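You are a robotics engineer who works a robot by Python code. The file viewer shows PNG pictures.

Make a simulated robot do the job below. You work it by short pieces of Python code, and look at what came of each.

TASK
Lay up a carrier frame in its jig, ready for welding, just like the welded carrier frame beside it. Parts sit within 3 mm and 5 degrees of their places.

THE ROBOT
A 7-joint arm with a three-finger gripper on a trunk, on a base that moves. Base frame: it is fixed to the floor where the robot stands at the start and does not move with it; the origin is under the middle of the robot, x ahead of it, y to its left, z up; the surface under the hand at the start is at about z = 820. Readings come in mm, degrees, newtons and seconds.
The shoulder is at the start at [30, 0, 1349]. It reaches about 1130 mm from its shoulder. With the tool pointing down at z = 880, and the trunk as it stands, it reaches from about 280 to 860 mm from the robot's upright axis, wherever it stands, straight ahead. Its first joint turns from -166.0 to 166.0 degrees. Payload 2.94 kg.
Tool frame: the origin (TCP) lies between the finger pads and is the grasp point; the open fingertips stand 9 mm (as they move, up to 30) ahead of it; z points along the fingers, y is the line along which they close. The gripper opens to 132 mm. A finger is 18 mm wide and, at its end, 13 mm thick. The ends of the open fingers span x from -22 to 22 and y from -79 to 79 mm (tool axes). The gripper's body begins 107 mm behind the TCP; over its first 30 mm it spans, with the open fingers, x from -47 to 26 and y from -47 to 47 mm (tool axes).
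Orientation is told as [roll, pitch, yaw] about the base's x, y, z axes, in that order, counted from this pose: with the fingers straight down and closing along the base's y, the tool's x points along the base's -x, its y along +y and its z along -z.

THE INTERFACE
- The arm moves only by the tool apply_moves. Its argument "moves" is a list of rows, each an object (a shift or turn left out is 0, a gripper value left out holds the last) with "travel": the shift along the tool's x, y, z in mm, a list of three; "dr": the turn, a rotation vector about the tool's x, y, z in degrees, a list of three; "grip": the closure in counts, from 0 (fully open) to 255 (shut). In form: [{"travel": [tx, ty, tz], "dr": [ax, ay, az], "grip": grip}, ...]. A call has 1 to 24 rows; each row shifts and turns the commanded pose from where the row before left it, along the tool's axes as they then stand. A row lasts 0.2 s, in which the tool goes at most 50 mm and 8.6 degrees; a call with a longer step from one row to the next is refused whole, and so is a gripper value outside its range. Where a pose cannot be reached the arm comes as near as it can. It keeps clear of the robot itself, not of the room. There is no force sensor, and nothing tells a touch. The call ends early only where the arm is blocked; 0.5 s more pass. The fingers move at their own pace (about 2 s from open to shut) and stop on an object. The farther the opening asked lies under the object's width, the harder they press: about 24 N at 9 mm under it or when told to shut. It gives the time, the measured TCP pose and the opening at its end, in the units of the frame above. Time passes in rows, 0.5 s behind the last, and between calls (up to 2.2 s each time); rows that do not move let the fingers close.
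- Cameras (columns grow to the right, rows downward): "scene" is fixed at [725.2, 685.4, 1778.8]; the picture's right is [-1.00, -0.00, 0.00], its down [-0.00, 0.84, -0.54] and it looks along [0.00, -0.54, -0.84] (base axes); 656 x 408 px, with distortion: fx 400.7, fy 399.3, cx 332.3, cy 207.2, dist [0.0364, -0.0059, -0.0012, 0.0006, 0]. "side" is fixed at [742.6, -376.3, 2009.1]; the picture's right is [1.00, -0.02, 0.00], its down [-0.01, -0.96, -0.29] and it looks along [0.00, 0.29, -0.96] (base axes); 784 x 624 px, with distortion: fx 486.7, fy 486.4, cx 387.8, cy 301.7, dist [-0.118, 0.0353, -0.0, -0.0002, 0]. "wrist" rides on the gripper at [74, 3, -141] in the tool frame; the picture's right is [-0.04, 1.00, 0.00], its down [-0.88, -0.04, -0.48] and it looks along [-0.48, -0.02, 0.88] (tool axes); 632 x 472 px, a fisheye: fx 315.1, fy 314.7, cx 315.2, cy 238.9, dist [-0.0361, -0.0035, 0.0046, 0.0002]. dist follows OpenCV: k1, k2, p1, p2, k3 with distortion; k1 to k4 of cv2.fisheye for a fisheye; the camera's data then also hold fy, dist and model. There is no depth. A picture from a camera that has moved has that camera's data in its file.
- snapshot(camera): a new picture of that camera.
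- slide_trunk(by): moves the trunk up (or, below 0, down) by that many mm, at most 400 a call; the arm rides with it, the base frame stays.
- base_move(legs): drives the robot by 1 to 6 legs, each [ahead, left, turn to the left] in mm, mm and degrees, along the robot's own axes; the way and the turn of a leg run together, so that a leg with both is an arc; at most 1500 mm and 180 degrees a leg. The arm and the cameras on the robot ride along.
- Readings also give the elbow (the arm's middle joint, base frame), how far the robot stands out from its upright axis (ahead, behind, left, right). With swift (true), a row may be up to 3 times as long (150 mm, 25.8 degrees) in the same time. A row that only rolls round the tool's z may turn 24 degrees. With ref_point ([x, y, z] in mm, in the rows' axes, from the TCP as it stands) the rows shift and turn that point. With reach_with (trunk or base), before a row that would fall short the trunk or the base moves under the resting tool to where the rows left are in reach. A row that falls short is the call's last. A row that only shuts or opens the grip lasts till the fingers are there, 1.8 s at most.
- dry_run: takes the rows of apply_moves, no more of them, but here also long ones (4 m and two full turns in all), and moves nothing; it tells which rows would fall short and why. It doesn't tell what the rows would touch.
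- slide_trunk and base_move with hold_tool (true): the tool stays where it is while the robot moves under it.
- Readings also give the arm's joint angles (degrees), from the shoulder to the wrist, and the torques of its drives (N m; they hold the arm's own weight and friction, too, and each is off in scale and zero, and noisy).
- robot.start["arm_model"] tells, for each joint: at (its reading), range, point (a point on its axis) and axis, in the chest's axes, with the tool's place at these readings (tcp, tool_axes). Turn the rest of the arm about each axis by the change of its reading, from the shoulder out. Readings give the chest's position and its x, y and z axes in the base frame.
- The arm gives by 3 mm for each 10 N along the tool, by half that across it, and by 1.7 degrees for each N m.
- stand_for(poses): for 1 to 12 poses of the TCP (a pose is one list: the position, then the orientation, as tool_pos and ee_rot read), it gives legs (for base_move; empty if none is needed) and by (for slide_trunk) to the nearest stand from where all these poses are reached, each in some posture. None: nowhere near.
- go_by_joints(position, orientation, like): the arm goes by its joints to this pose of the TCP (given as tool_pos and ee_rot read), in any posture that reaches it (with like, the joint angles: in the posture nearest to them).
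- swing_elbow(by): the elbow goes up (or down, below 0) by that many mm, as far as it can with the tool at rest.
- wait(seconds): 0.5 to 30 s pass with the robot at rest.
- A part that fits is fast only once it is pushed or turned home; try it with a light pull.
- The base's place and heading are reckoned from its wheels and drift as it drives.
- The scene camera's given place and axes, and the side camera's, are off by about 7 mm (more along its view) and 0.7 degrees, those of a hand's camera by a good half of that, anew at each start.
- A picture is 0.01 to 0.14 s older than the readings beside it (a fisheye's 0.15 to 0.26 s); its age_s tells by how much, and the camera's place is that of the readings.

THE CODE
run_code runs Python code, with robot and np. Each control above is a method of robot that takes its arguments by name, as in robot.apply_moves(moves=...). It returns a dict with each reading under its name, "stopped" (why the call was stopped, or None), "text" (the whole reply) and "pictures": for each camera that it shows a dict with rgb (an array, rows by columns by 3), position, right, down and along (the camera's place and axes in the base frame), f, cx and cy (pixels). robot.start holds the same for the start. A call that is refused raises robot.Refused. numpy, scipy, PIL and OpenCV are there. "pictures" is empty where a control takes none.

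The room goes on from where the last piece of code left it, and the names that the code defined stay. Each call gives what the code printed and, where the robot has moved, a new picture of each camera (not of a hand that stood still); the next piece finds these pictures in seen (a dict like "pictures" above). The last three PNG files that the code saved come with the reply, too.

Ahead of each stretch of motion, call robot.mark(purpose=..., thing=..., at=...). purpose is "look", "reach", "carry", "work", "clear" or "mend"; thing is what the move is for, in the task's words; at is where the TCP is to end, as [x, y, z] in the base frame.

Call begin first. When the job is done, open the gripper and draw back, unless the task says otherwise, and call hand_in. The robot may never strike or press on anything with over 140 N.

Request:
begin()

```text
The code runs in /workdir/runs/start0.
time_s: 0.0
tool_pos: [477.0, -245.1, 1157.3]
ee_rot: [-0.1, 0.2, -0.1]
opening: 132.0
joint angles: [28.9, 8.5, 30.8, 100.5, 0.1, 40.1, -29.0]
joint torques: [2.04, -22.77, -19.33, -14.33, 0.11, 0.19, 0.02]
elbow: [212.5, -98.6, 1716.0]
trunk travel left (down, up): [-413.0, 127.0]
robot x, y, heading: [-1.4, 0.4, 0.1]
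stands out: [543.0, 270.0, 272.0, 334.0]
chest position: [5.8, -1.1, 1348.3]
chest axes: [[1.0, 0.0, -0.0038], [0.0, 1.0, 0.0008], [0.0038, -0.0008, 1.0]]
at 0 s; pictures: scene, wrist, side
```

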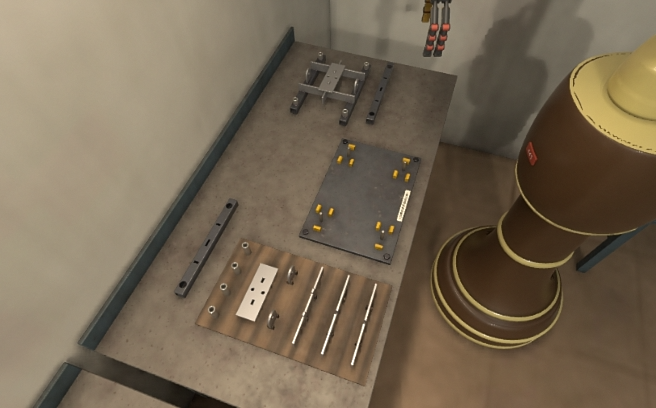

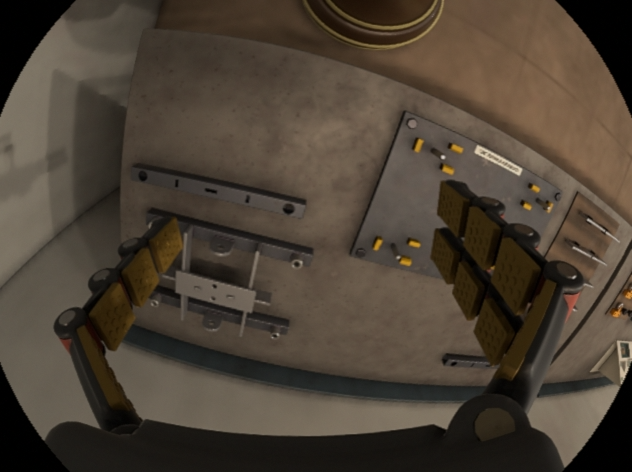

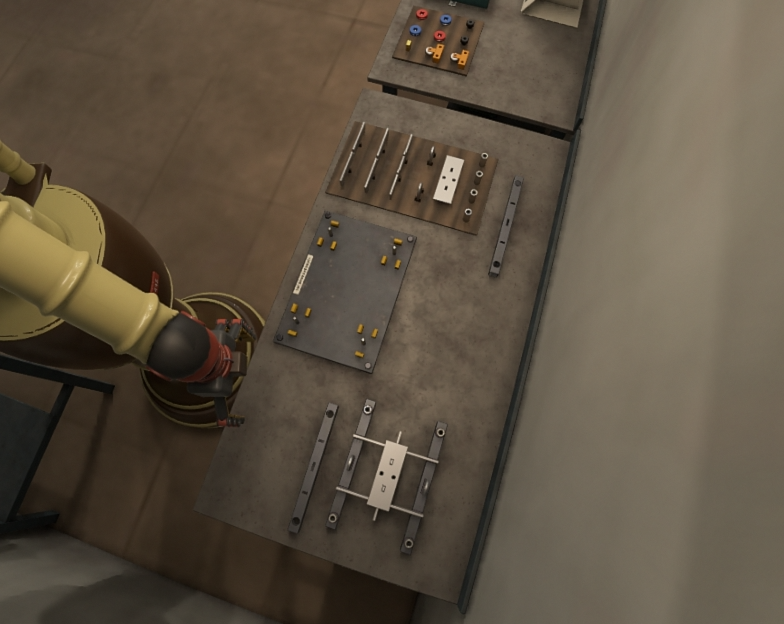

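```python
import cv2, json
from PIL import Image
st=robot.start
print(st.keys())
for k,v in st['pictures'].items():
    print(k,{a:(b if a!='rgb' else b.shape) for a,b in v.items()})
print(st['arm_model'])
def crop(img,x0,y0,x1,y1,s,name):
    c=img[y0:y1,x0:x1]
    c=cv2.resize(c,None,fx=s,fy=s,interpolation=cv2.INTER_CUBIC)
    Image.fromarray(c).save(name)
P=st['pictures']
crop(P['side']['rgb'],270,385,470,570,6,'a.png')
crop(P['side']['rgb'],310,105,540,290,5,'b.png')
crop(P['wrist']['rgb'],110,145,340,355,5,'c.png')
```

```text
dict_keys(['stopped', 'text', 'time_s', 'tool_pos', 'ee_rot', 'opening', 'joint angles', 'joint torques', 'elbow', 'trunk travel left (down, up)', 'robot x, y, heading', 'stands out', 'chest position', 'chest axes', 'pictures', 'arm_model'])
scene {'position': array([ 725.2,  685.4, 1778.8]), 'right': array([-1.    , -0.0044,  0.    ]), 'down': array([-0.0037,  0.8428, -0.5382]), 'along': array([ 0.0024, -0.5382, -0.8428]), 'f': 400.7, 'cx': 332.3, 'cy': 207.2, 'fy': 399.3, 'dist': array([ 0.0364, -0.0059, -0.0012,  0.0006,  0.    ]), 'model': 'radial', 'age_s': 0.034, 'rgb': (408, 656, 3)}
wrist {'position': array([ 402.6, -240.8, 1297.5]), 'right': array([4.290e-02, 9.991e-01, 7.000e-04]), 'down': array([ 0.8795, -0.0381,  0.4743]), 'along': array([ 0.4739, -0.0197, -0.8804]), 'f': 315.1, 'cx': 315.2, 'cy': 238.9, 'fy': 314.7, 'dist': array([-0.0361, -0.0035,  0.0046,  0.0002]), 'model': 'fisheye', 'age_s': 0.171, 'rgb': (472, 632, 3)}
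side {'position': array([ 742.6, -376.3, 2009.1]), 'right': array([ 0.9999, -0.0154,  0.    ]), 'down': array([-0.0147, -0.9558, -0.2937]), 'along': array([ 0.0045,  0.2936, -0.9559]), 'f': 486.7, 'cx': 387.8, 'cy': 301.7, 'fy': 486.4, 'dist': array([-0.118 ,  0.0353, -0.    , -0.0002,  0.    ]), 'model': 'radial', 'age_s': 0.043, 'rgb': (624, 784, 3)}
{'at': [28.91, 8.48, 30.78, 100.51, 0.11, 40.1, -29.0], 'range': [[-164.0, 164.0], [-84.0, 118.0], [-26.0, 95.0], [2.0, 147.0], [-164.0, 164.0], [-115.0, 115.0], [-172.0, 172.0]], 'point': [[25.6, 1.0, -176.8], [24.9, 1.1, 1.2], [52.9, -14.6, 222.4], [204.4, -98.5, 369.9], [307.1, -155.1, 296.4], [466.6, -243.0, 82.8], [467.1, -243.0, 12.8]], 'axis': [[0.0038, -0.0008, -1.0], [0.4835, 0.8753, 0.0011], [0.4835, 0.8753, 0.0011], [0.4835, 0.8753, 0.0011], [0.5683, -0.313, -0.761], [0.4848, 0.8746, 0.0024], [0.0065, -0.0009, -1.0]], 'slides': [False, False, False, False, False, False, False], 'tcp': [468.4, -243.2, -185.2], 'tool_axes': [[-1.0, 0.0, -0.0065], [0.0, 1.0, -0.0009], [0.0065, -0.0009, -1.0]]}
at 0 s; pictures: a.png, b.png, c.png
```

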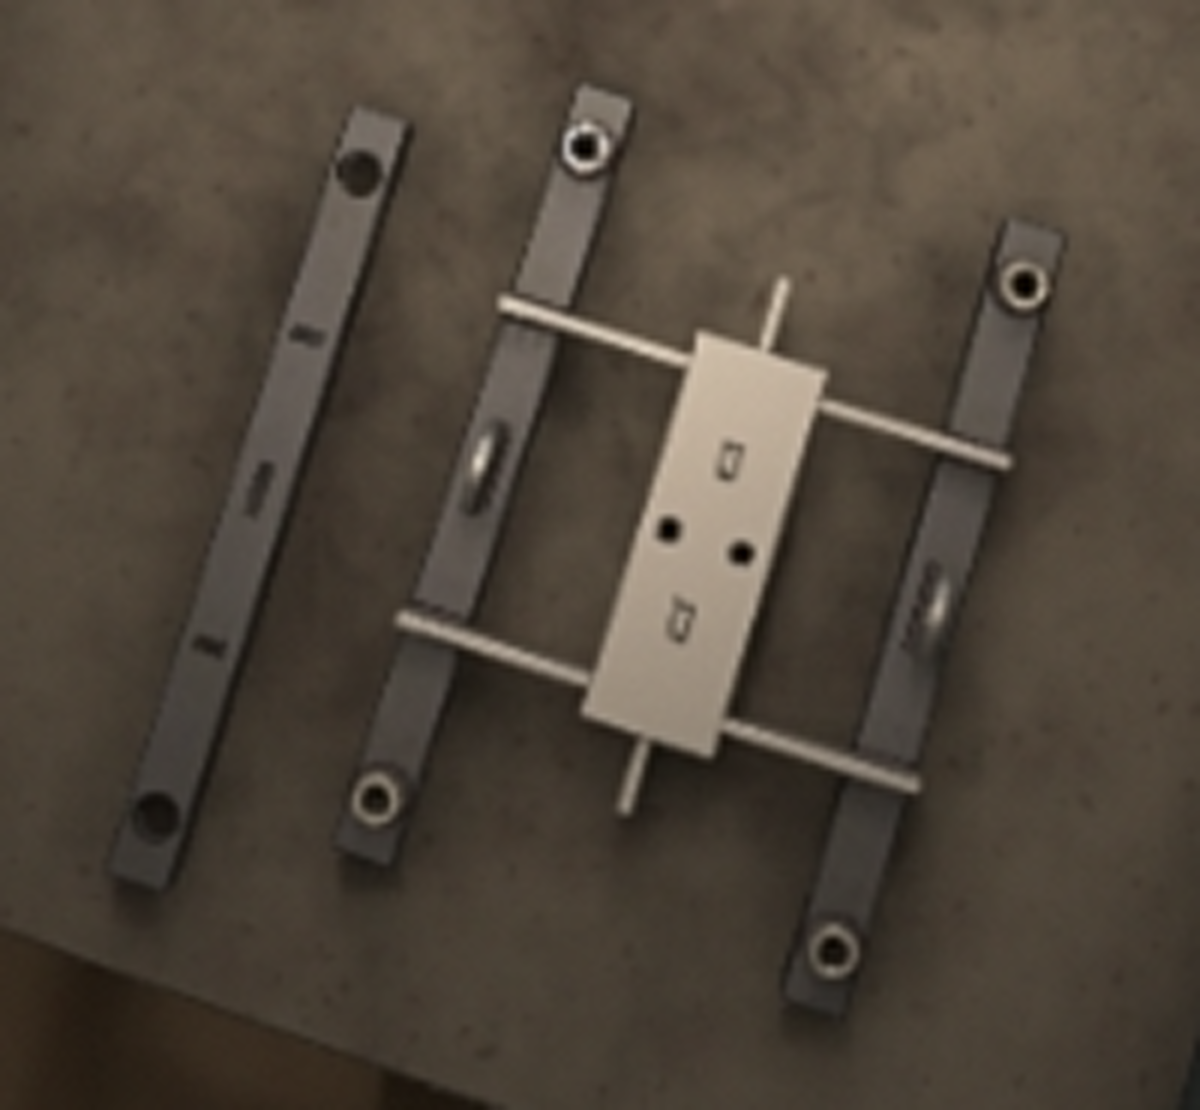

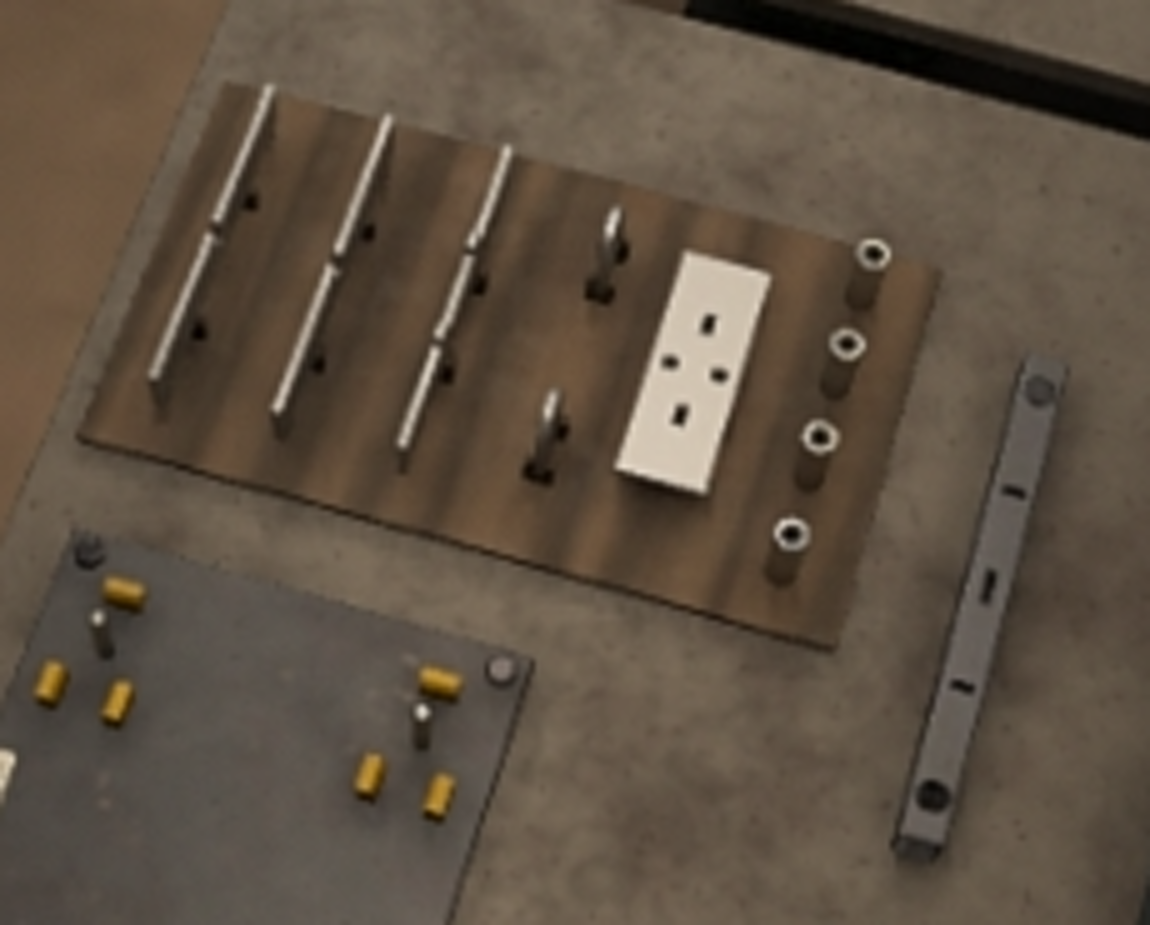

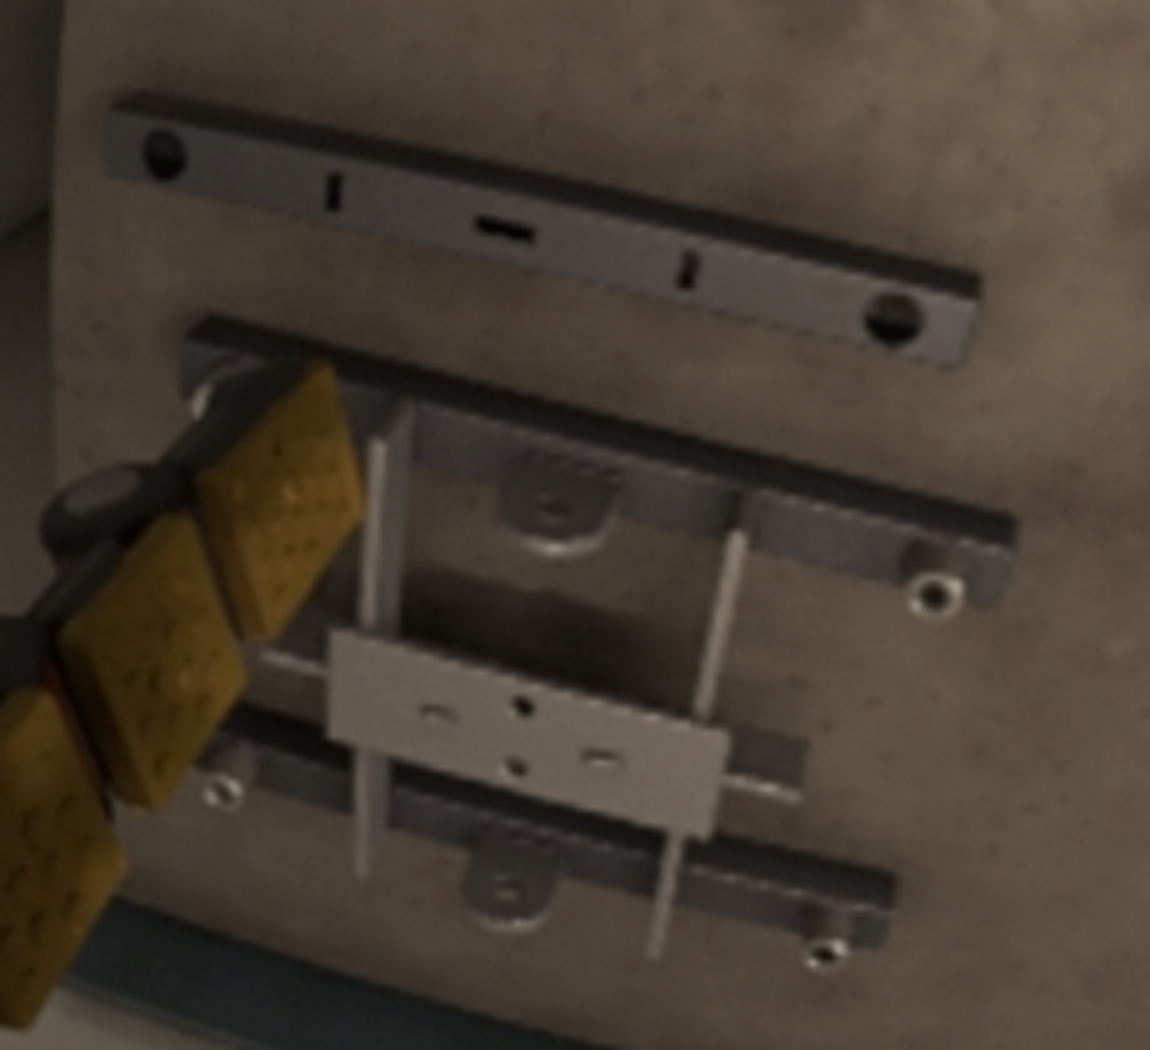

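```python
def snap(cam,n=1):
    ims=[]
    for i in range(n):
        r=robot.snapshot(camera=cam)
        p=r['pictures'][cam]
        ims.append(p['rgb'].astype(np.float32))
    p=dict(p); p['avg']=np.mean(ims,0); p['rgb']=np.clip(p['avg']+.5,0,255).astype(np.uint8)
    p['sd']=float(np.std(ims,0).mean())
    return p
S0={c:snap(c,6) for c in ['scene','side','wrist']}
for c in S0: print(c,S0[c]['sd'],S0[c]['position'])
def crop(img,x0,y0,x1,y1,s,name,gain=1.0,gamma=1.0):
    c=img[y0:y1,x0:x1].astype(np.float32)
    c=cv2.resize(c,None,fx=s,fy=s,interpolation=cv2.INTER_CUBIC)
    c=255*np.clip(c*gain/255,0,1)**gamma
    Image.fromarray(c.astype(np.uint8)).save(name)
crop(S0['scene']['avg'],280,40,410,135,9,'a.png',1.3,.8)
crop(S0['scene']['avg'],165,190,400,390,5,'b.png',1.2,.8)
crop(S0['scene']['avg'],290,130,430,270,8,'c.png',1.3,.8)
```

```text
scene 0.7024495005607605 [ 725.2  685.4 1778.8]
side 0.6629225015640259 [ 742.6 -376.3 2009.1]
wrist 2.552427291870117 [ 402.6 -240.8 1297.5]
at 0 s; pictures: a.png, b.png, c.png
```

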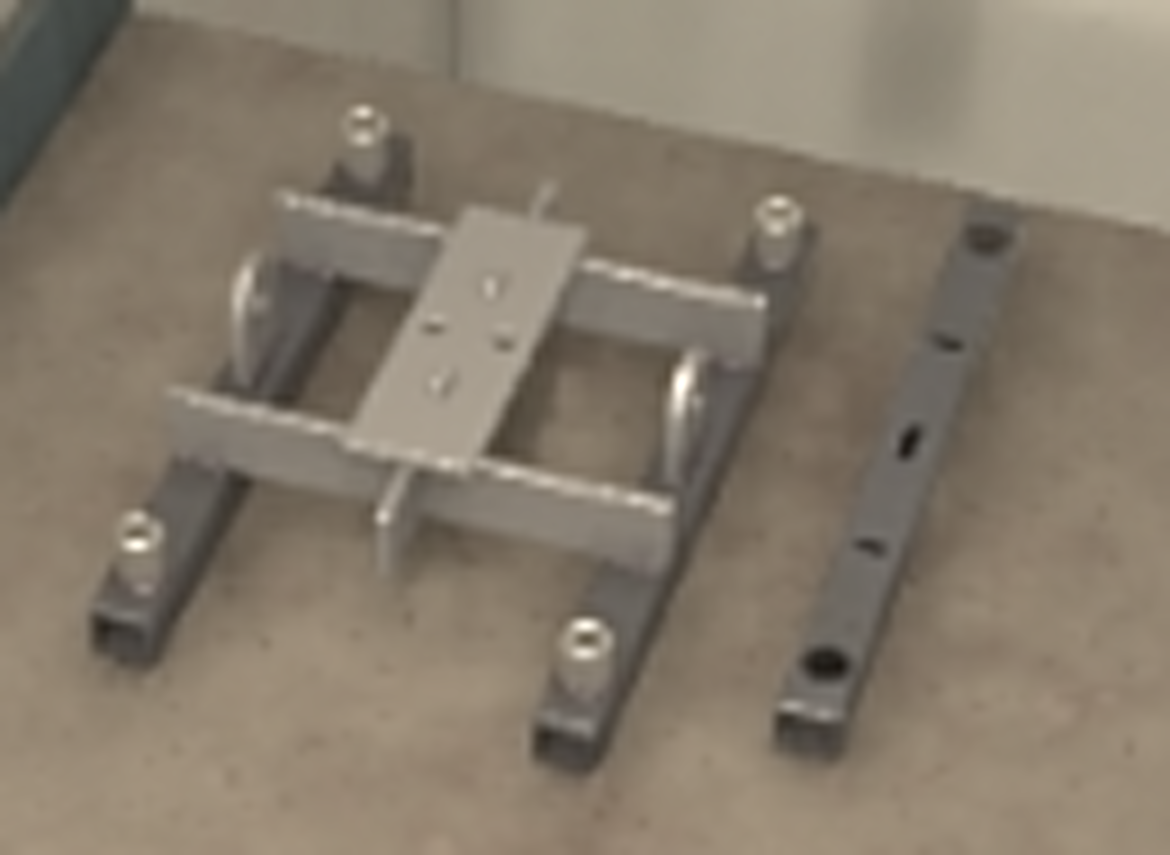

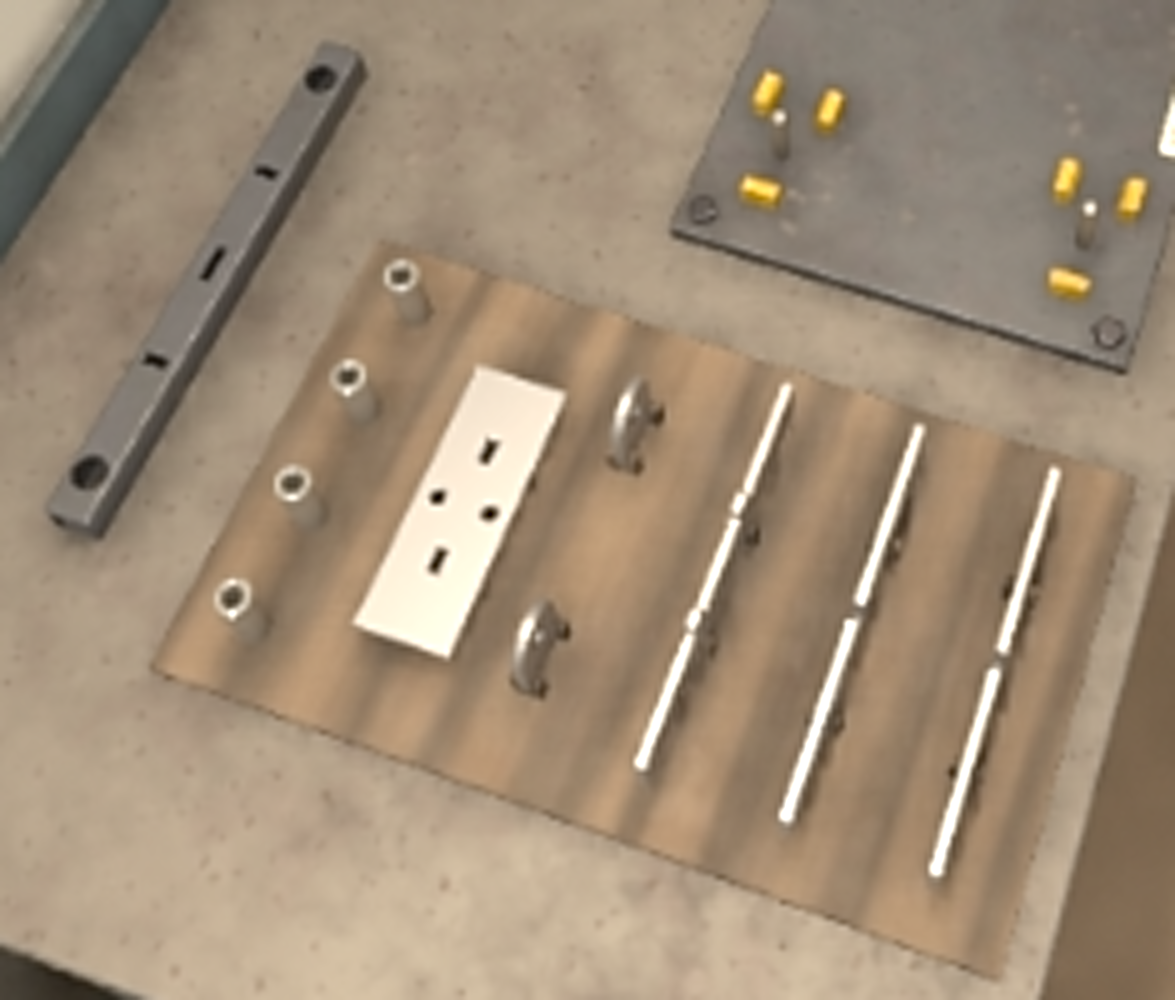

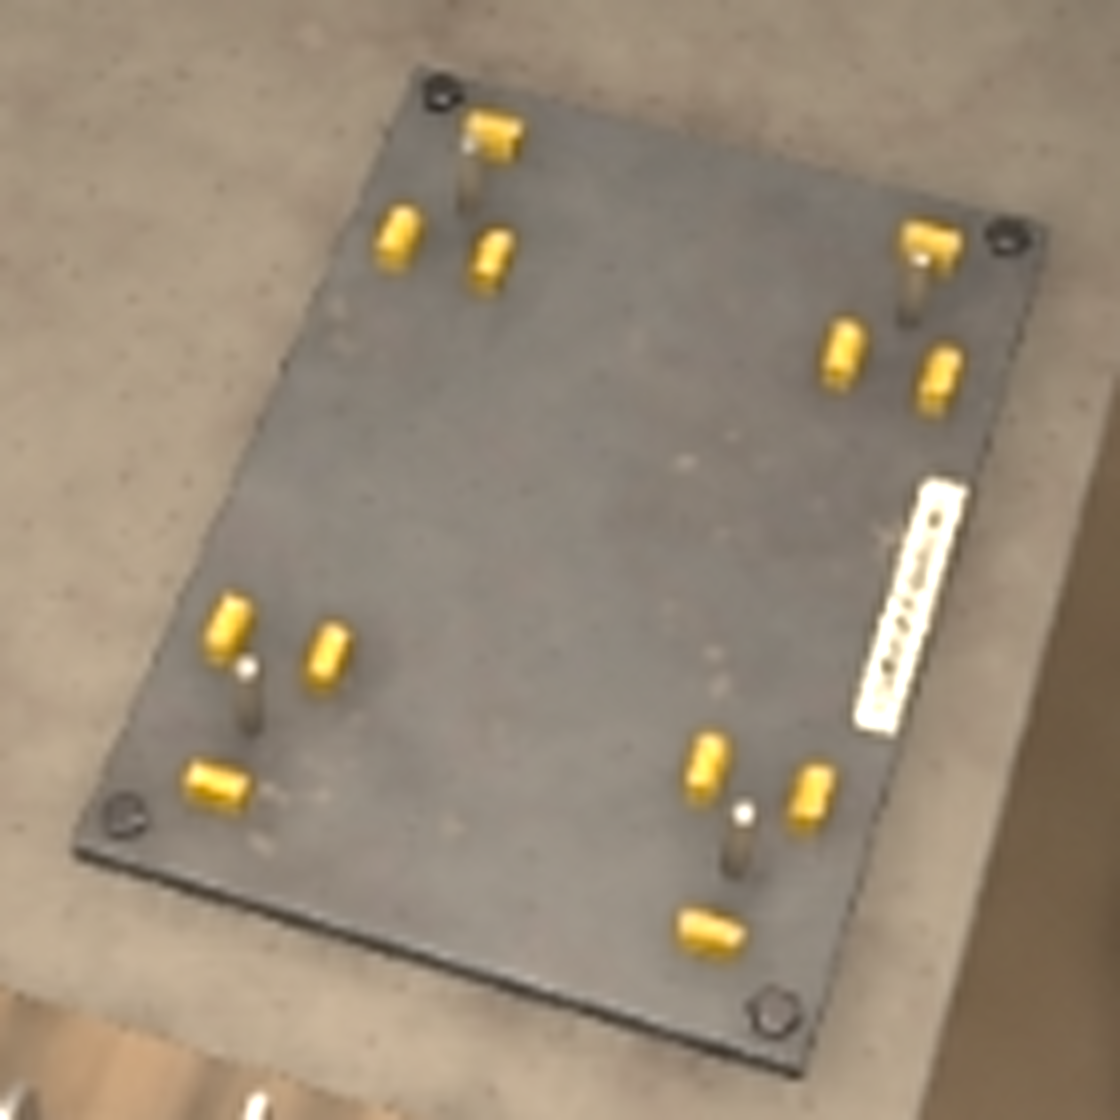

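```python
from scipy.spatial.transform import Rotation as Rot
from scipy.optimize import least_squares
def camR(p):
    R=np.stack([p['right'],p['down'],p['along']],1).astype(float)
    U,_,Vt=np.linalg.svd(R); return U@Vt
def proj(p,X):
    X=np.asarray(X,float); sh=X.shape[:-1]; X=X.reshape(-1,3)
    R=p['R'] if 'R' in p else camR(p)
    c=(X-p['position'])@R
    d=p['dist']
    if p['model']=='fisheye':
        r=np.hypot(c[:,0],c[:,1]); th=np.arctan2(r,c[:,2])
        td=th*(1+d[0]*th**2+d[1]*th**4+d[2]*th**6+d[3]*th**8)
        k=td/np.maximum(r,1e-9); x=c[:,0]*k; y=c[:,1]*k
    else:
        a=c[:,0]/c[:,2]; b=c[:,1]/c[:,2]; r2=a*a+b*b
        k=1+d[0]*r2+d[1]*r2**2+d[4]*r2**3
        x=a*k+2*d[2]*a*b+d[3]*(r2+2*a*a); y=b*k+d[2]*(r2+2*b*b)+2*d[3]*a*b
    return np.stack([p['f']*x+p['cx'],p['fy']*y+p['cy']],1).reshape(sh+(2,))
def ray(p,uv):
    uv=np.asarray(uv,float).reshape(-1,2)
    x=(uv[:,0]-p['cx'])/p['f']; y=(uv[:,1]-p['cy'])/p['fy']; d=p['dist']
    if p['model']=='fisheye':
        td=np.hypot(x,y); th=td.copy()
        for i in range(20): th=td/(1+d[0]*th**2+d[1]*th**4+d[2]*th**6+d[3]*th**8)
        k=np.sin(th)/np.maximum(td,1e-9); c=np.stack([x*k,y*k,np.cos(th)],1)
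    else:
        a=x.copy(); b=y.copy()
        for i in range(30):
            r2=a*a+b*b; k=1+d[0]*r2+d[1]*r2**2+d[4]*r2**3
            a=(x-(2*d[2]*a*b+d[3]*(r2+2*a*a)))/k; b=(y-(d[2]*(r2+2*b*b)+2*d[3]*a*b))/k
        c=np.stack([a,b,np.ones_like(a)],1); c/=np.linalg.norm(c,axis=1,keepdims=True)
    R=p['R'] if 'R' in p else camR(p)
    return c@R.T
def onz(p,uv,z):
    d=ray(p,uv); t=(z-p['position'][2])/d[:,2]
    return (p['position']+d*t[:,None]).squeeze()
def tri(obs):
    A=np.zeros((3,3)); b=np.zeros(3)
    for p,uv in obs:
        d=ray(p,uv)[0]; M=np.eye(3)-np.outer(d,d); A+=M; b+=M@p['position']
    X=np.linalg.solve(A,b)
    return X,[np.round(proj(p,X)-uv,2) for p,uv in obs]
def cp(x0,y0,s):  # crop coords -> image coords
    return lambda u,v: np.array([x0+(u+.5)/s-.5,y0+(v+.5)/s-.5])
sa=cp(270,385,6); sb=cp(310,105,5); wc=cp(110,145,5)
ca=cp(280,40,9); cb=cp(165,190,5); cc=cp(290,130,8)
SC,SI,W0=S0['scene'],S0['side'],S0['wrist']
T={
'ref bush NL':[(SI,sa(585,146)),(SC,ca(586,640)),(W0,wc(935,595))],
'ref bush FL':[(SI,sa(1023,284)),(SC,ca(139,531)),(W0,wc(826,952))],
'ref bush NR':[(SI,sa(376,799)),(SC,ca(778,213))],
'ref bush FR':[(SI,sa(832,950)),(SC,ca(364,124)),(W0,wc(222,792))],
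'rail1 hole L':[(SI,sa(358,173)),(SC,ca(826,663)),(W0,wc(893,319))],
'rail1 hole R':[(SI,sa(155,815)),(SC,ca(988,237)),(W0,wc(164,155))],
'rail1 mid':[(SI,sa(259,490)),(SC,ca(909,441)),(W0,wc(505,229))],
'rail1 sL':[(SI,sa(307,335)),(SC,ca(870,546)),(W0,wc(688,270))],
'rail1 sR':[(SI,sa(208,646)),(SC,ca(946,342)),(W0,wc(334,192))],
'ref top hN':[(SI,sa(668,529)),(SC,ca(503,341)),(W0,wc(524,706))],
'ref top hF':[(SI,sa(741,553)),(SC,ca(433,326)),(W0,wc(515,767))],
'rail2 hole R':[(SI,sb(932,795)),(SC,cb(319,78))],
'rail2 hole L':[(SI,sb(1039,389)),(SC,cb(89,472))],
'rail2 mid':[(SI,sb(989,586)),(SC,cb(212,264))],
'bush1':[(SI,sb(791,534)),(SC,cb(400,275))],
'bush2':[(SI,sb(819,437)),(SC,cb(348,376))],
'bush3':[(SI,sb(847,344)),(SC,cb(292,483))],
'bush4':[(SI,sb(873,254)),(SC,cb(232,597))],
'top hN':[(SI,sb(670,362)),(SC,cb(489,513))],
'top hF':[(SI,sb(719,375)),(SC,cb(437,497))],
'pin NL':[(SI,sb(98,617)),(SC,cc(743,812))],
'pin FL':[(SI,sb(422,712)),(SC,cc(247,665))],
'bolt NL':[(SI,sb(88,550)),(SC,cc(775,1012))],
'bolt FL':[(SI,sb(501,668)),(SC,cc(124,815))],
'c1 R':[(SI,sb(154,377)),(SC,cb(1054,469))],
'c1 L':[(SI,sb(270,87)),(SC,cb(935,875))],
'c2 R':[(SI,sb(278,410)),(SC,cb(920,426))],
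'c2 L':[(SI,sb(389,117)),(SC,cb(785,821))],
'sp R':[(SI,sb(402,446)),(SC,cb(787,385))],
'sp L':[(SI,sb(508,147)),(SC,cb(640,769))],
}
np.set_printoptions(precision=2,suppress=True,linewidth=160)
for k,o in T.items():
    X,r=tri(o); print(k,X,r)
```

```text
ref bush NL [ 692.13 -283.6   846.68] [array([-1.34,  0.47]), array([-0.87,  0.05]), array([0.6 , 0.19])]
ref bush FL [ 859.71 -339.84  849.4 ] [array([-2.13,  0.54]), array([-1.82, -0.73]), array([ 1.1 , -0.86])]
ref bush NR [ 612.58 -525.94  841.94] [array([-1.08,  0.01]), array([-0.68,  0.06])]
ref bush FR [ 780.24 -585.09  845.83] [array([-2.1 ,  1.78]), array([-1.22, -1.66]), array([ 3.59, -1.24])]
rail1 hole L [ 601.   -292.17  825.5 ] [array([-1.16,  0.72]), array([-0.16,  0.44]), array([0.52, 1.44])]
rail1 hole R [ 523.22 -539.78  822.44] [array([-2.14,  2.53]), array([ 0.08, -0.58]), array([4.3 , 1.55])]
rail1 mid [ 562.6  -416.9   822.02] [array([-1.48,  1.76]), array([-0.06,  0.07]), array([2.49, 1.5 ])]
rail1 sL [ 581.05 -356.74  823.24] [array([-1.31,  1.39]), array([-0.1 ,  0.28]), array([1.7 , 1.51])]
rail1 sR [ 543.85 -476.38  821.35] [array([-1.43,  2.1 ]), array([ 0.13, -0.27]), array([3.34, 1.33])]
ref top hN [ 723.03 -430.16  862.07] [array([-1.44,  1.31]), array([-1.04, -0.83]), array([ 2.6 , -0.85])]
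ref top hF [ 750.14 -439.42  862.45] [array([-1.51,  1.37]), array([-1.18, -1.09]), array([ 2.86, -1.18])]
rail2 hole R [1023.44   80.52  840.85] [array([-2.46,  0.4 ]), array([-2.36, -0.22])]
rail2 hole L [1101.31  315.69  847.73] [array([-2.73,  0.66]), array([-3.29, -0.18])]
rail2 mid [1062.93  198.46  843.2 ] [array([-2.79,  0.56]), array([-2.98, -0.23])]
bush1 [955.82 217.75 868.16] [array([-2.11,  0.32]), array([-2.24, -0.12])]
bush2 [974.37 274.42 869.65] [array([-2.18,  0.37]), array([-2.43, -0.11])]
bush3 [993.34 330.54 870.92] [array([-2.27,  0.43]), array([-2.68, -0.1 ])]
bush4 [1011.98  386.5   872.4 ] [array([-2.26,  0.48]), array([-2.83, -0.07])]
top hN [901.6  335.97 845.57] [array([-1.81,  0.24]), array([-2.08, -0.04])]
top hF [927.99 327.69 845.19] [array([-1.87,  0.27]), array([-2.14, -0.05])]
pin NL [598.34 176.49 866.97] [array([-0.45, -0.02]), array([-0.45,  0.02])]
pin FL [762.76 120.31 866.27] [array([-1.29,  0.05]), array([-1.22, -0.01])]
bolt NL [587.96 232.37 834.  ] [array([-0.39, -0.02]), array([-0.41,  0.02])]
bolt FL [804.96 159.4  832.8 ] [array([-1.5 ,  0.09]), array([-1.48, -0.02])]
c1 R [624.41 319.91 864.59] [array([-0.53, -0.02]), array([-0.59,  0.02])]
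c1 L [686.29 505.92 867.29] [array([-0.59, -0.01]), array([-0.77,  0.01])]
c2 R [689.87 298.1  864.79] [array([-1.02, -0.  ]), array([-1.11,  0.02])]
c2 L [752.12 484.05 867.31] [array([-0.94,  0.04]), array([-1.21,  0.01])]
sp R [755.51 275.9  863.17] [array([-1.12,  0.04]), array([-1.21,  0.  ])]
sp L [817.37 462.35 867.74] [array([-1.22,  0.11]), array([-1.55,  0.01])]
at 0 s; pictures: none, as the robot has not moved
```

```python
crop(W0['avg'],340,100,580,300,5,'a.png',1.8,.8)
crop(SI['avg'],265,200,430,385,6,'b.png',1.6,.8)
crop(W0['avg'],0,0,632,472,2,'c.png',1.8,.8)
```

```text
at 0 s; pictures: a.png, b.png, c.png
```

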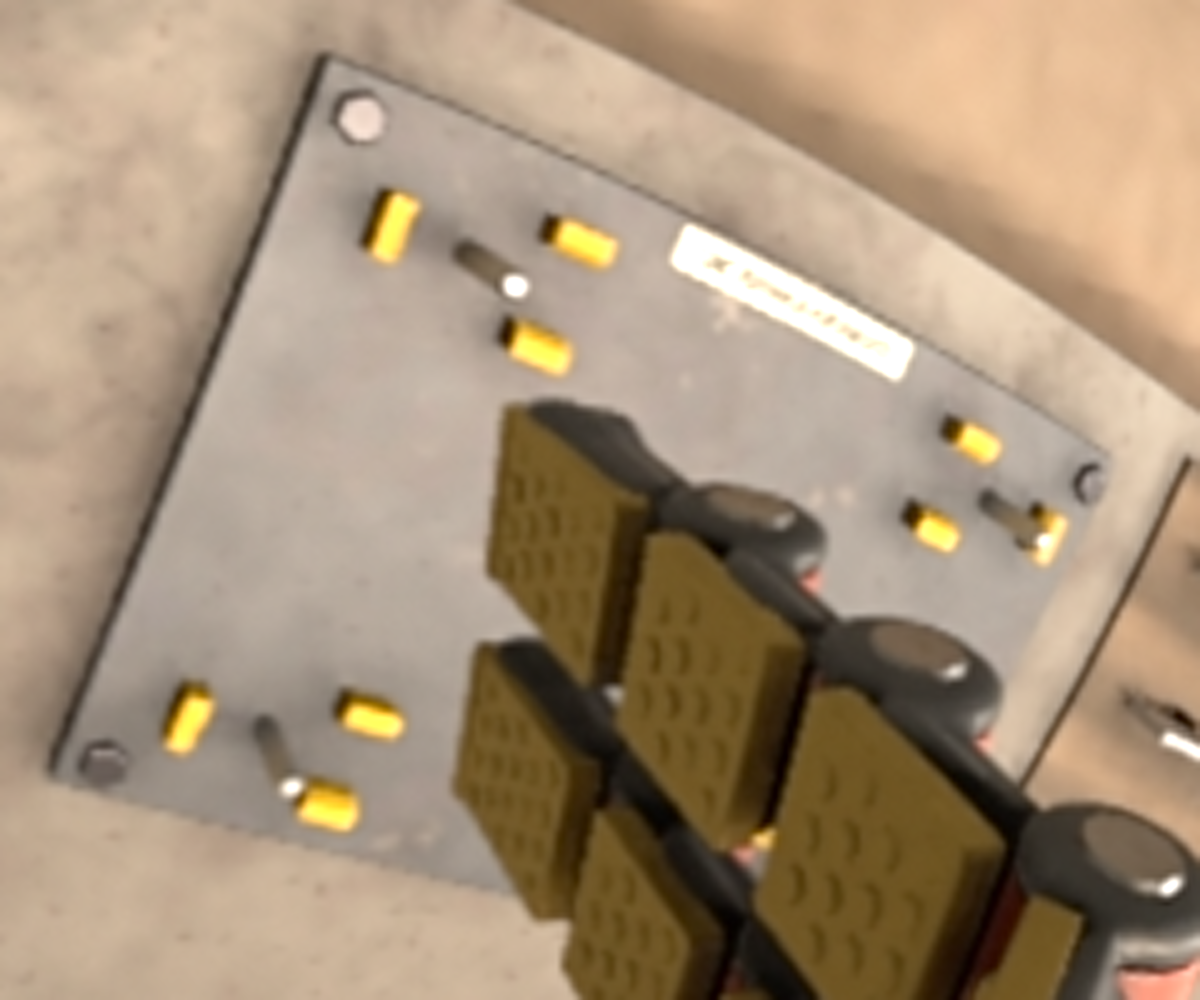

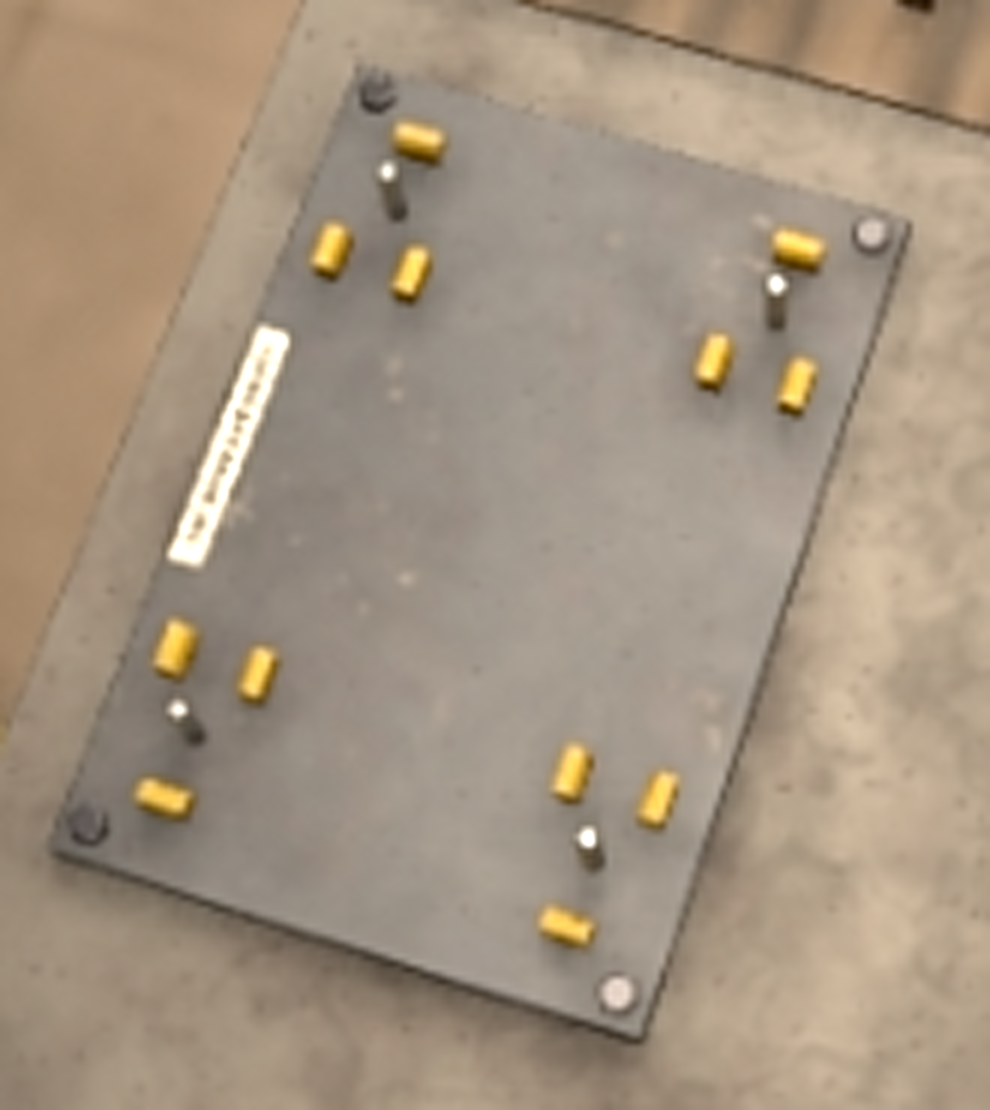

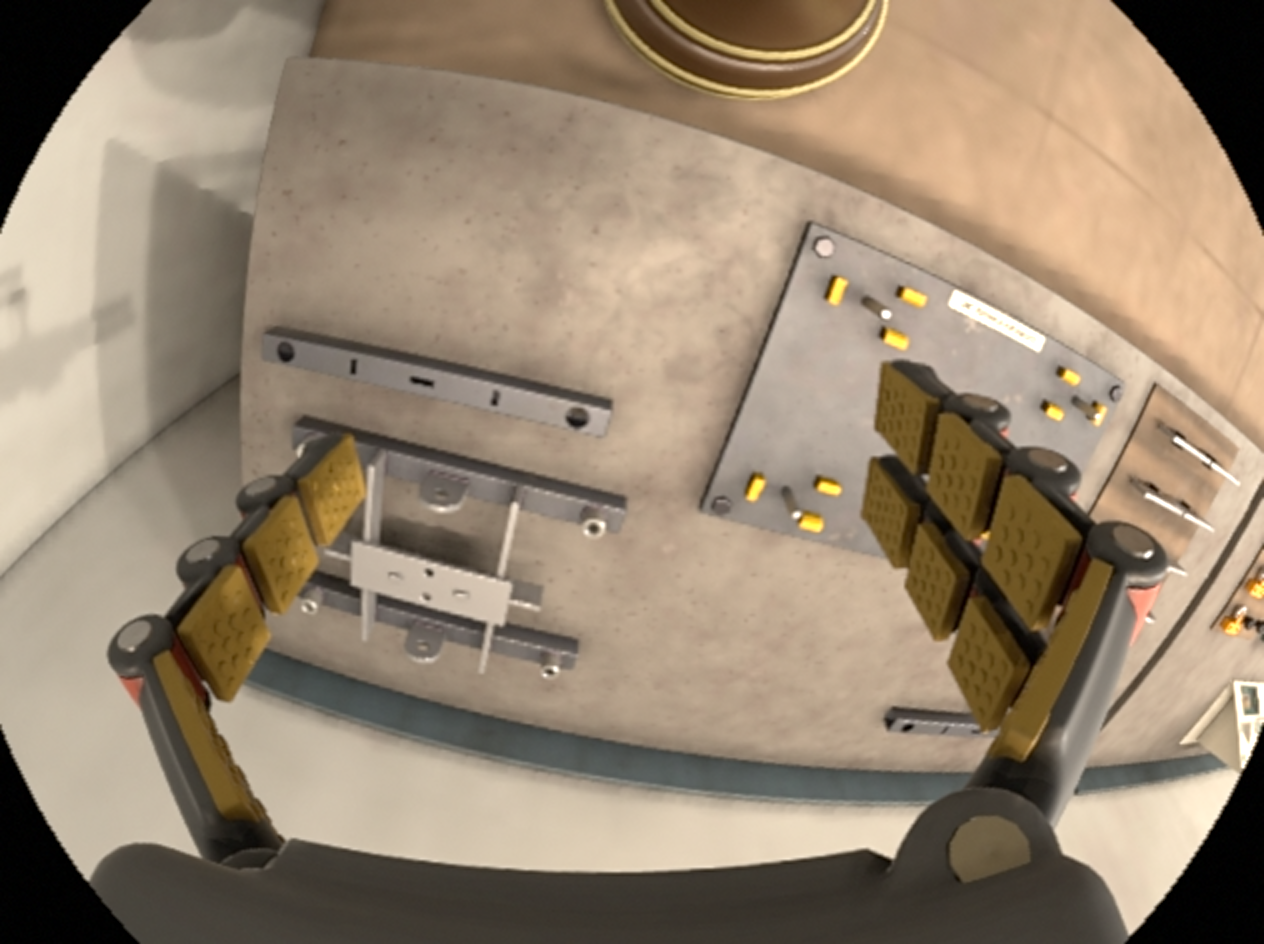

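```python
wa=cp(340,100,5); sj=cp(265,200,6)
T['pin NL']=[(SI,sj(387,172)),(SC,cc(743,812)),(W0,wa(1041,539))]
T['pin FL']=[(SI,sj(777,284)),(SC,cc(247,665))]
T['pin NR']=[(SI,sj(177,710)),(SC,cc(920,259)),(W0,wa(515,285))]
T['pin FR']=[(SI,sj(587,836)),(SC,cc(470,144)),(W0,wa(291,788))]
T['bolt NL']=[(SI,sj(377,90)),(SC,cc(775,1012)),(W0,wa(1092,483))]
T['bolt FL']=[(SI,sj(871,233)),(SC,cc(124,815))]
T['bolt NR']=[(SI,sj(87,824)),(SC,cc(1008,236)),(W0,wa(360,117))]
T['bolt FR']=[(SI,sj(617,993)),(SC,cc(441,92)),(W0,wa(103,764))]
T['y NL e']=[(SI,sj(419,140)),(SC,cc(711,929))]
T['y NL n']=[(SI,sj(331,247)),(SC,cc(813,792)),(W0,wa(976,442))]
T['y NL f']=[(SI,sj(412,271)),(SC,cc(707,761)),(W0,wa(936,528))]
T['y FL e']=[(SI,sj(799,247)),(SC,cc(217,782))]
T['y FL n']=[(SI,sj(714,359)),(SC,cc(329,651))]
T['y FL f']=[(SI,sj(798,383)),(SC,cc(229,623))]
T['y NR e']=[(SI,sj(163,797)),(SC,cc(932,241)),(W0,wa(394,228))]
T['y NR n']=[(SI,sj(175,646)),(SC,cc(941,374)),(W0,wa(585,243))]
T['y NR f']=[(SI,sj(258,673)),(SC,cc(843,348)),(W0,wa(541,348))]
T['y FR e']=[(SI,sj(567,926)),(SC,cc(495,130)),(W0,wa(189,720))]
T['y FR n']=[(SI,sj(572,771)),(SC,cc(493,255)),(W0,wa(373,716))]
T['y FR f']=[(SI,sj(658,798)),(SC,cc(399,233)),(W0,wa(329,807))]
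groups=[[k for k in T if k.startswith(g)] for g in ['ref bush','rail','ref top','bush','top h','pin','bolt','y ']]+[['c1 R','c1 L','c2 R','c2 L']]
keys=list(T); cams=[SC,SI,W0]
def adj(p,d):
    q=dict(p); q['position']=p['position']+d[:3]; q['R']=Rot.from_rotvec(np.radians(d[3:6])).as_matrix()@camR(p); return q
def res(x,show=False):
    cs={id(c):adj(c,x[6*i:6*i+6]) for i,c in enumerate(cams)}
    X=dict(zip(keys,x[18:].reshape(-1,3))); r=[]
    for k in keys:
        for p,uv in T[k]: r+=list((proj(cs[id(p)],X[k])-uv)/0.3)
    for g in groups:
        z=np.array([X[k][2] for k in g]); r+=list((z-z.mean())/0.3)
    for i,(a,b) in enumerate([(5,.45),(5,.45),(2.5,.3)]):
        r+=list(x[6*i:6*i+3]/a)+list(x[6*i+3:6*i+6]/b)
    return np.array(r)
x0=np.r_[np.zeros(18),np.concatenate([tri(T[k])[0] for k in keys])]
s=least_squares(res,x0,loss='soft_l1'); print(s.cost,len(s.fun)); print(s.x[:18].reshape(3,6))
X0=dict(zip(keys,s.x[18:].reshape(-1,3)))
SCa,SIa,W0a=[adj(c,s.x[6*i:6*i+6]) for i,c in enumerate(cams)]
jc=np.mean([X0[k] for k in keys if k.startswith('pin')],0)
dv=X0['pin NL']-X0['pin NR']+X0['pin FL']-X0['pin FR']; ang=np.degrees(np.arctan2(dv[1],dv[0]))-90
print(jc,ang)
Rj=Rot.from_euler('z',ang,degrees=True).as_matrix()
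for k in keys: print(k,X0[k],(X0[k]-[jc[0],jc[1],0])@Rj)
```

```text
25.084804757218702 294
[[-6.88  2.89 20.9  -0.31 -0.06 -0.17]
 [-5.4  -0.49 -4.52  0.18  0.56 -0.34]
 [ 3.03 -0.51 -0.38  0.11 -0.54 -0.06]]
[630.22  25.54 883.19] -18.87246414309078
ref bush NL [ 680.61 -281.84  877.17] [ 147.11 -274.55  877.17]
ref bush FL [ 844.65 -337.29  877.19] [ 320.27 -273.96  877.19]
ref bush NR [ 601.87 -517.23  877.23] [ 148.74 -522.76  877.23]
ref bush FR [ 765.98 -572.49  877.28] [ 321.9  -521.97  877.28]
rail1 hole L [ 592.22 -289.16  858.61] [  65.84 -310.07  858.61]
rail1 hole R [ 517.29 -524.8   858.65] [  71.16 -557.28  858.65]
rail1 mid [ 554.88 -407.32  858.58] [  68.73 -433.96  858.58]
rail1 sL [ 572.66 -350.42  858.59] [  67.14 -374.37  858.59]
rail1 sR [ 536.94 -463.82  858.61] [  70.03 -493.22  858.61]
ref top hN [ 710.18 -422.7   893.28] [ 220.65 -398.28  893.28]
ref top hF [ 736.63 -432.05  893.3 ] [ 248.71 -398.56  893.3 ]
rail2 hole R [1010.6    73.81  858.6 ] [344.32 168.72 858.6 ]
rail2 hole L [1091.09  308.23  858.65] [344.66 416.57 858.65]
rail2 mid [1051.05  191.07  858.56] [344.67 292.75 858.56]
bush1 [944.97 210.5  882.34] [238.   276.83 882.34]
bush2 [964.02 267.12 882.34] [237.71 336.57 882.34]
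bush3 [983.46 323.33 882.33] [237.93 396.04 882.33]
bush4 [1002.68  379.52  882.33] [237.94 455.43 882.33]
top hN [891.74 329.18 857.25] [149.25 371.91 857.25]
top hF [918.01 320.76 857.24] [176.83 372.45 857.24]
pin NL [588.21 170.67 883.15] [-86.69 123.74 883.15]
pin FL [752.19 114.35 883.24] [ 86.69 123.49 883.24]
bolt NL [578.48 227.27 849.38] [-114.21  174.15  849.38]
bolt FL [794.04 152.75 849.31] [113.87 173.36 849.31]
c1 R [614.83 314.43 877.38] [-108.    268.39  877.38]
c1 L [677.41 501.34 877.28] [-109.24  465.49  877.28]
c2 R [680.1  292.15 877.39] [-39.04 268.42 877.39]
c2 L [743.21 478.92 877.28] [-39.73 465.55 877.28]
sp R [745.59 269.54 877.01] [ 30.25 268.2  877.01]
sp L [808.52 456.72 876.68] [ 29.25 465.67 876.68]
pin NR [508.05 -63.32 883.16] [ -86.86 -123.6   883.16]
pin FR [ 672.41 -119.54  883.2 ] [  86.86 -123.63  883.2 ]
bolt NR [ 465.82 -102.09  849.31] [-114.28 -173.94  849.31]
bolt FR [ 681.39 -176.2   849.3 ] [ 113.68 -174.34  849.3 ]
y NL e [598.39 199.48 856.87] [-86.38 154.3  856.87]
y NL n [561.18 148.5  857.  ] [-105.1    94.02  857.  ]
y NL f [595.78 136.55 856.97] [-68.49  93.91 856.97]
y FL e [762.48 143.74 856.88] [ 86.92 154.63 856.88]
y FL n [724.88  92.04 856.98] [ 68.07  93.55 856.98]
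y FL f [760.04  80.3  856.97] [105.13  93.81 856.97]
y NR e [497.84 -92.85 856.97] [ -86.96 -154.84  856.97]
y NR n [500.22 -29.05 856.98] [-105.35  -93.71  856.98]
y NR f [534.8  -41.29 856.94] [-68.67 -94.1  856.94]
y FR e [ 661.47 -149.48  856.88] [  86.19 -155.5   856.88]
y FR n [663.36 -85.84 856.9 ] [ 67.39 -94.67 856.9 ]
y FR f [698.67 -97.63 856.86] [104.61 -94.4  856.86]
at 0 s; pictures: none, as the robot has not moved
```

```python
R0=np.diag([-1.,1,-1])
def toolR(e): return Rot.from_euler('xyz',e,degrees=True).as_matrix()@R0
Rt=toolR(st['ee_rot']); pt=np.array(st['tool_pos'])
print((W0['position']-pt)@Rt, Rt.T@camR(W0))
CAMT=dict(W0); CAMT['position']=(W0['position']-pt)@Rt; CAMT['R']=Rt.T@camR(W0)
def overlay(p,img,box,s,lines=(),pts=(),name='a.png',gain=1.6,gamma=.8,col=(0,255,0)):
    x0,y0,x1,y1=box
    c=cv2.resize(img[y0:y1,x0:x1].astype(np.float32),None,fx=s,fy=s,interpolation=cv2.INTER_CUBIC)
    c=np.ascontiguousarray((255*np.clip(c*gain/255,0,1)**gamma).astype(np.uint8))
    f=lambda uv:(uv-[x0,y0]+.5)*s-.5
    for L in lines:
        L=np.asarray(L,float)
        Q=np.concatenate([np.linspace(L[i],L[i+1],8) for i in range(len(L)-1)])
        cv2.polylines(c,[np.round(f(proj(p,Q))*16).astype(np.int32)],False,col,1,cv2.LINE_AA,4)
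    for X in pts:
        u=f(proj(p,np.array(X,float))); cv2.drawMarker(c,(int(round(u[0])),int(round(u[1]))),(255,0,0),cv2.MARKER_CROSS,9,1)
    if name: Image.fromarray(c).save(name)
    return c
L=[[(a,y,9),(b,y,9),(b,y,-60),(a,y,-60),(a,y,9)] for a,b,y in[(4,22,66),(-22,-4,66),(-9,9,-66)]]
W0b=snap('wrist',12)
overlay(CAMT,W0b['avg'],(420,170,590,375),6,L,name='a.png',gain=2.2)
overlay(CAMT,W0b['avg'],(45,205,200,365),7,L,name='b.png',gain=2.2)
```

```text
[  74.9     3.93 -139.95] [[-0.04 -0.88 -0.48]
 [ 1.   -0.04 -0.02]
 [-0.   -0.48  0.88]]
at 0 s; pictures: a.png, b.png
```

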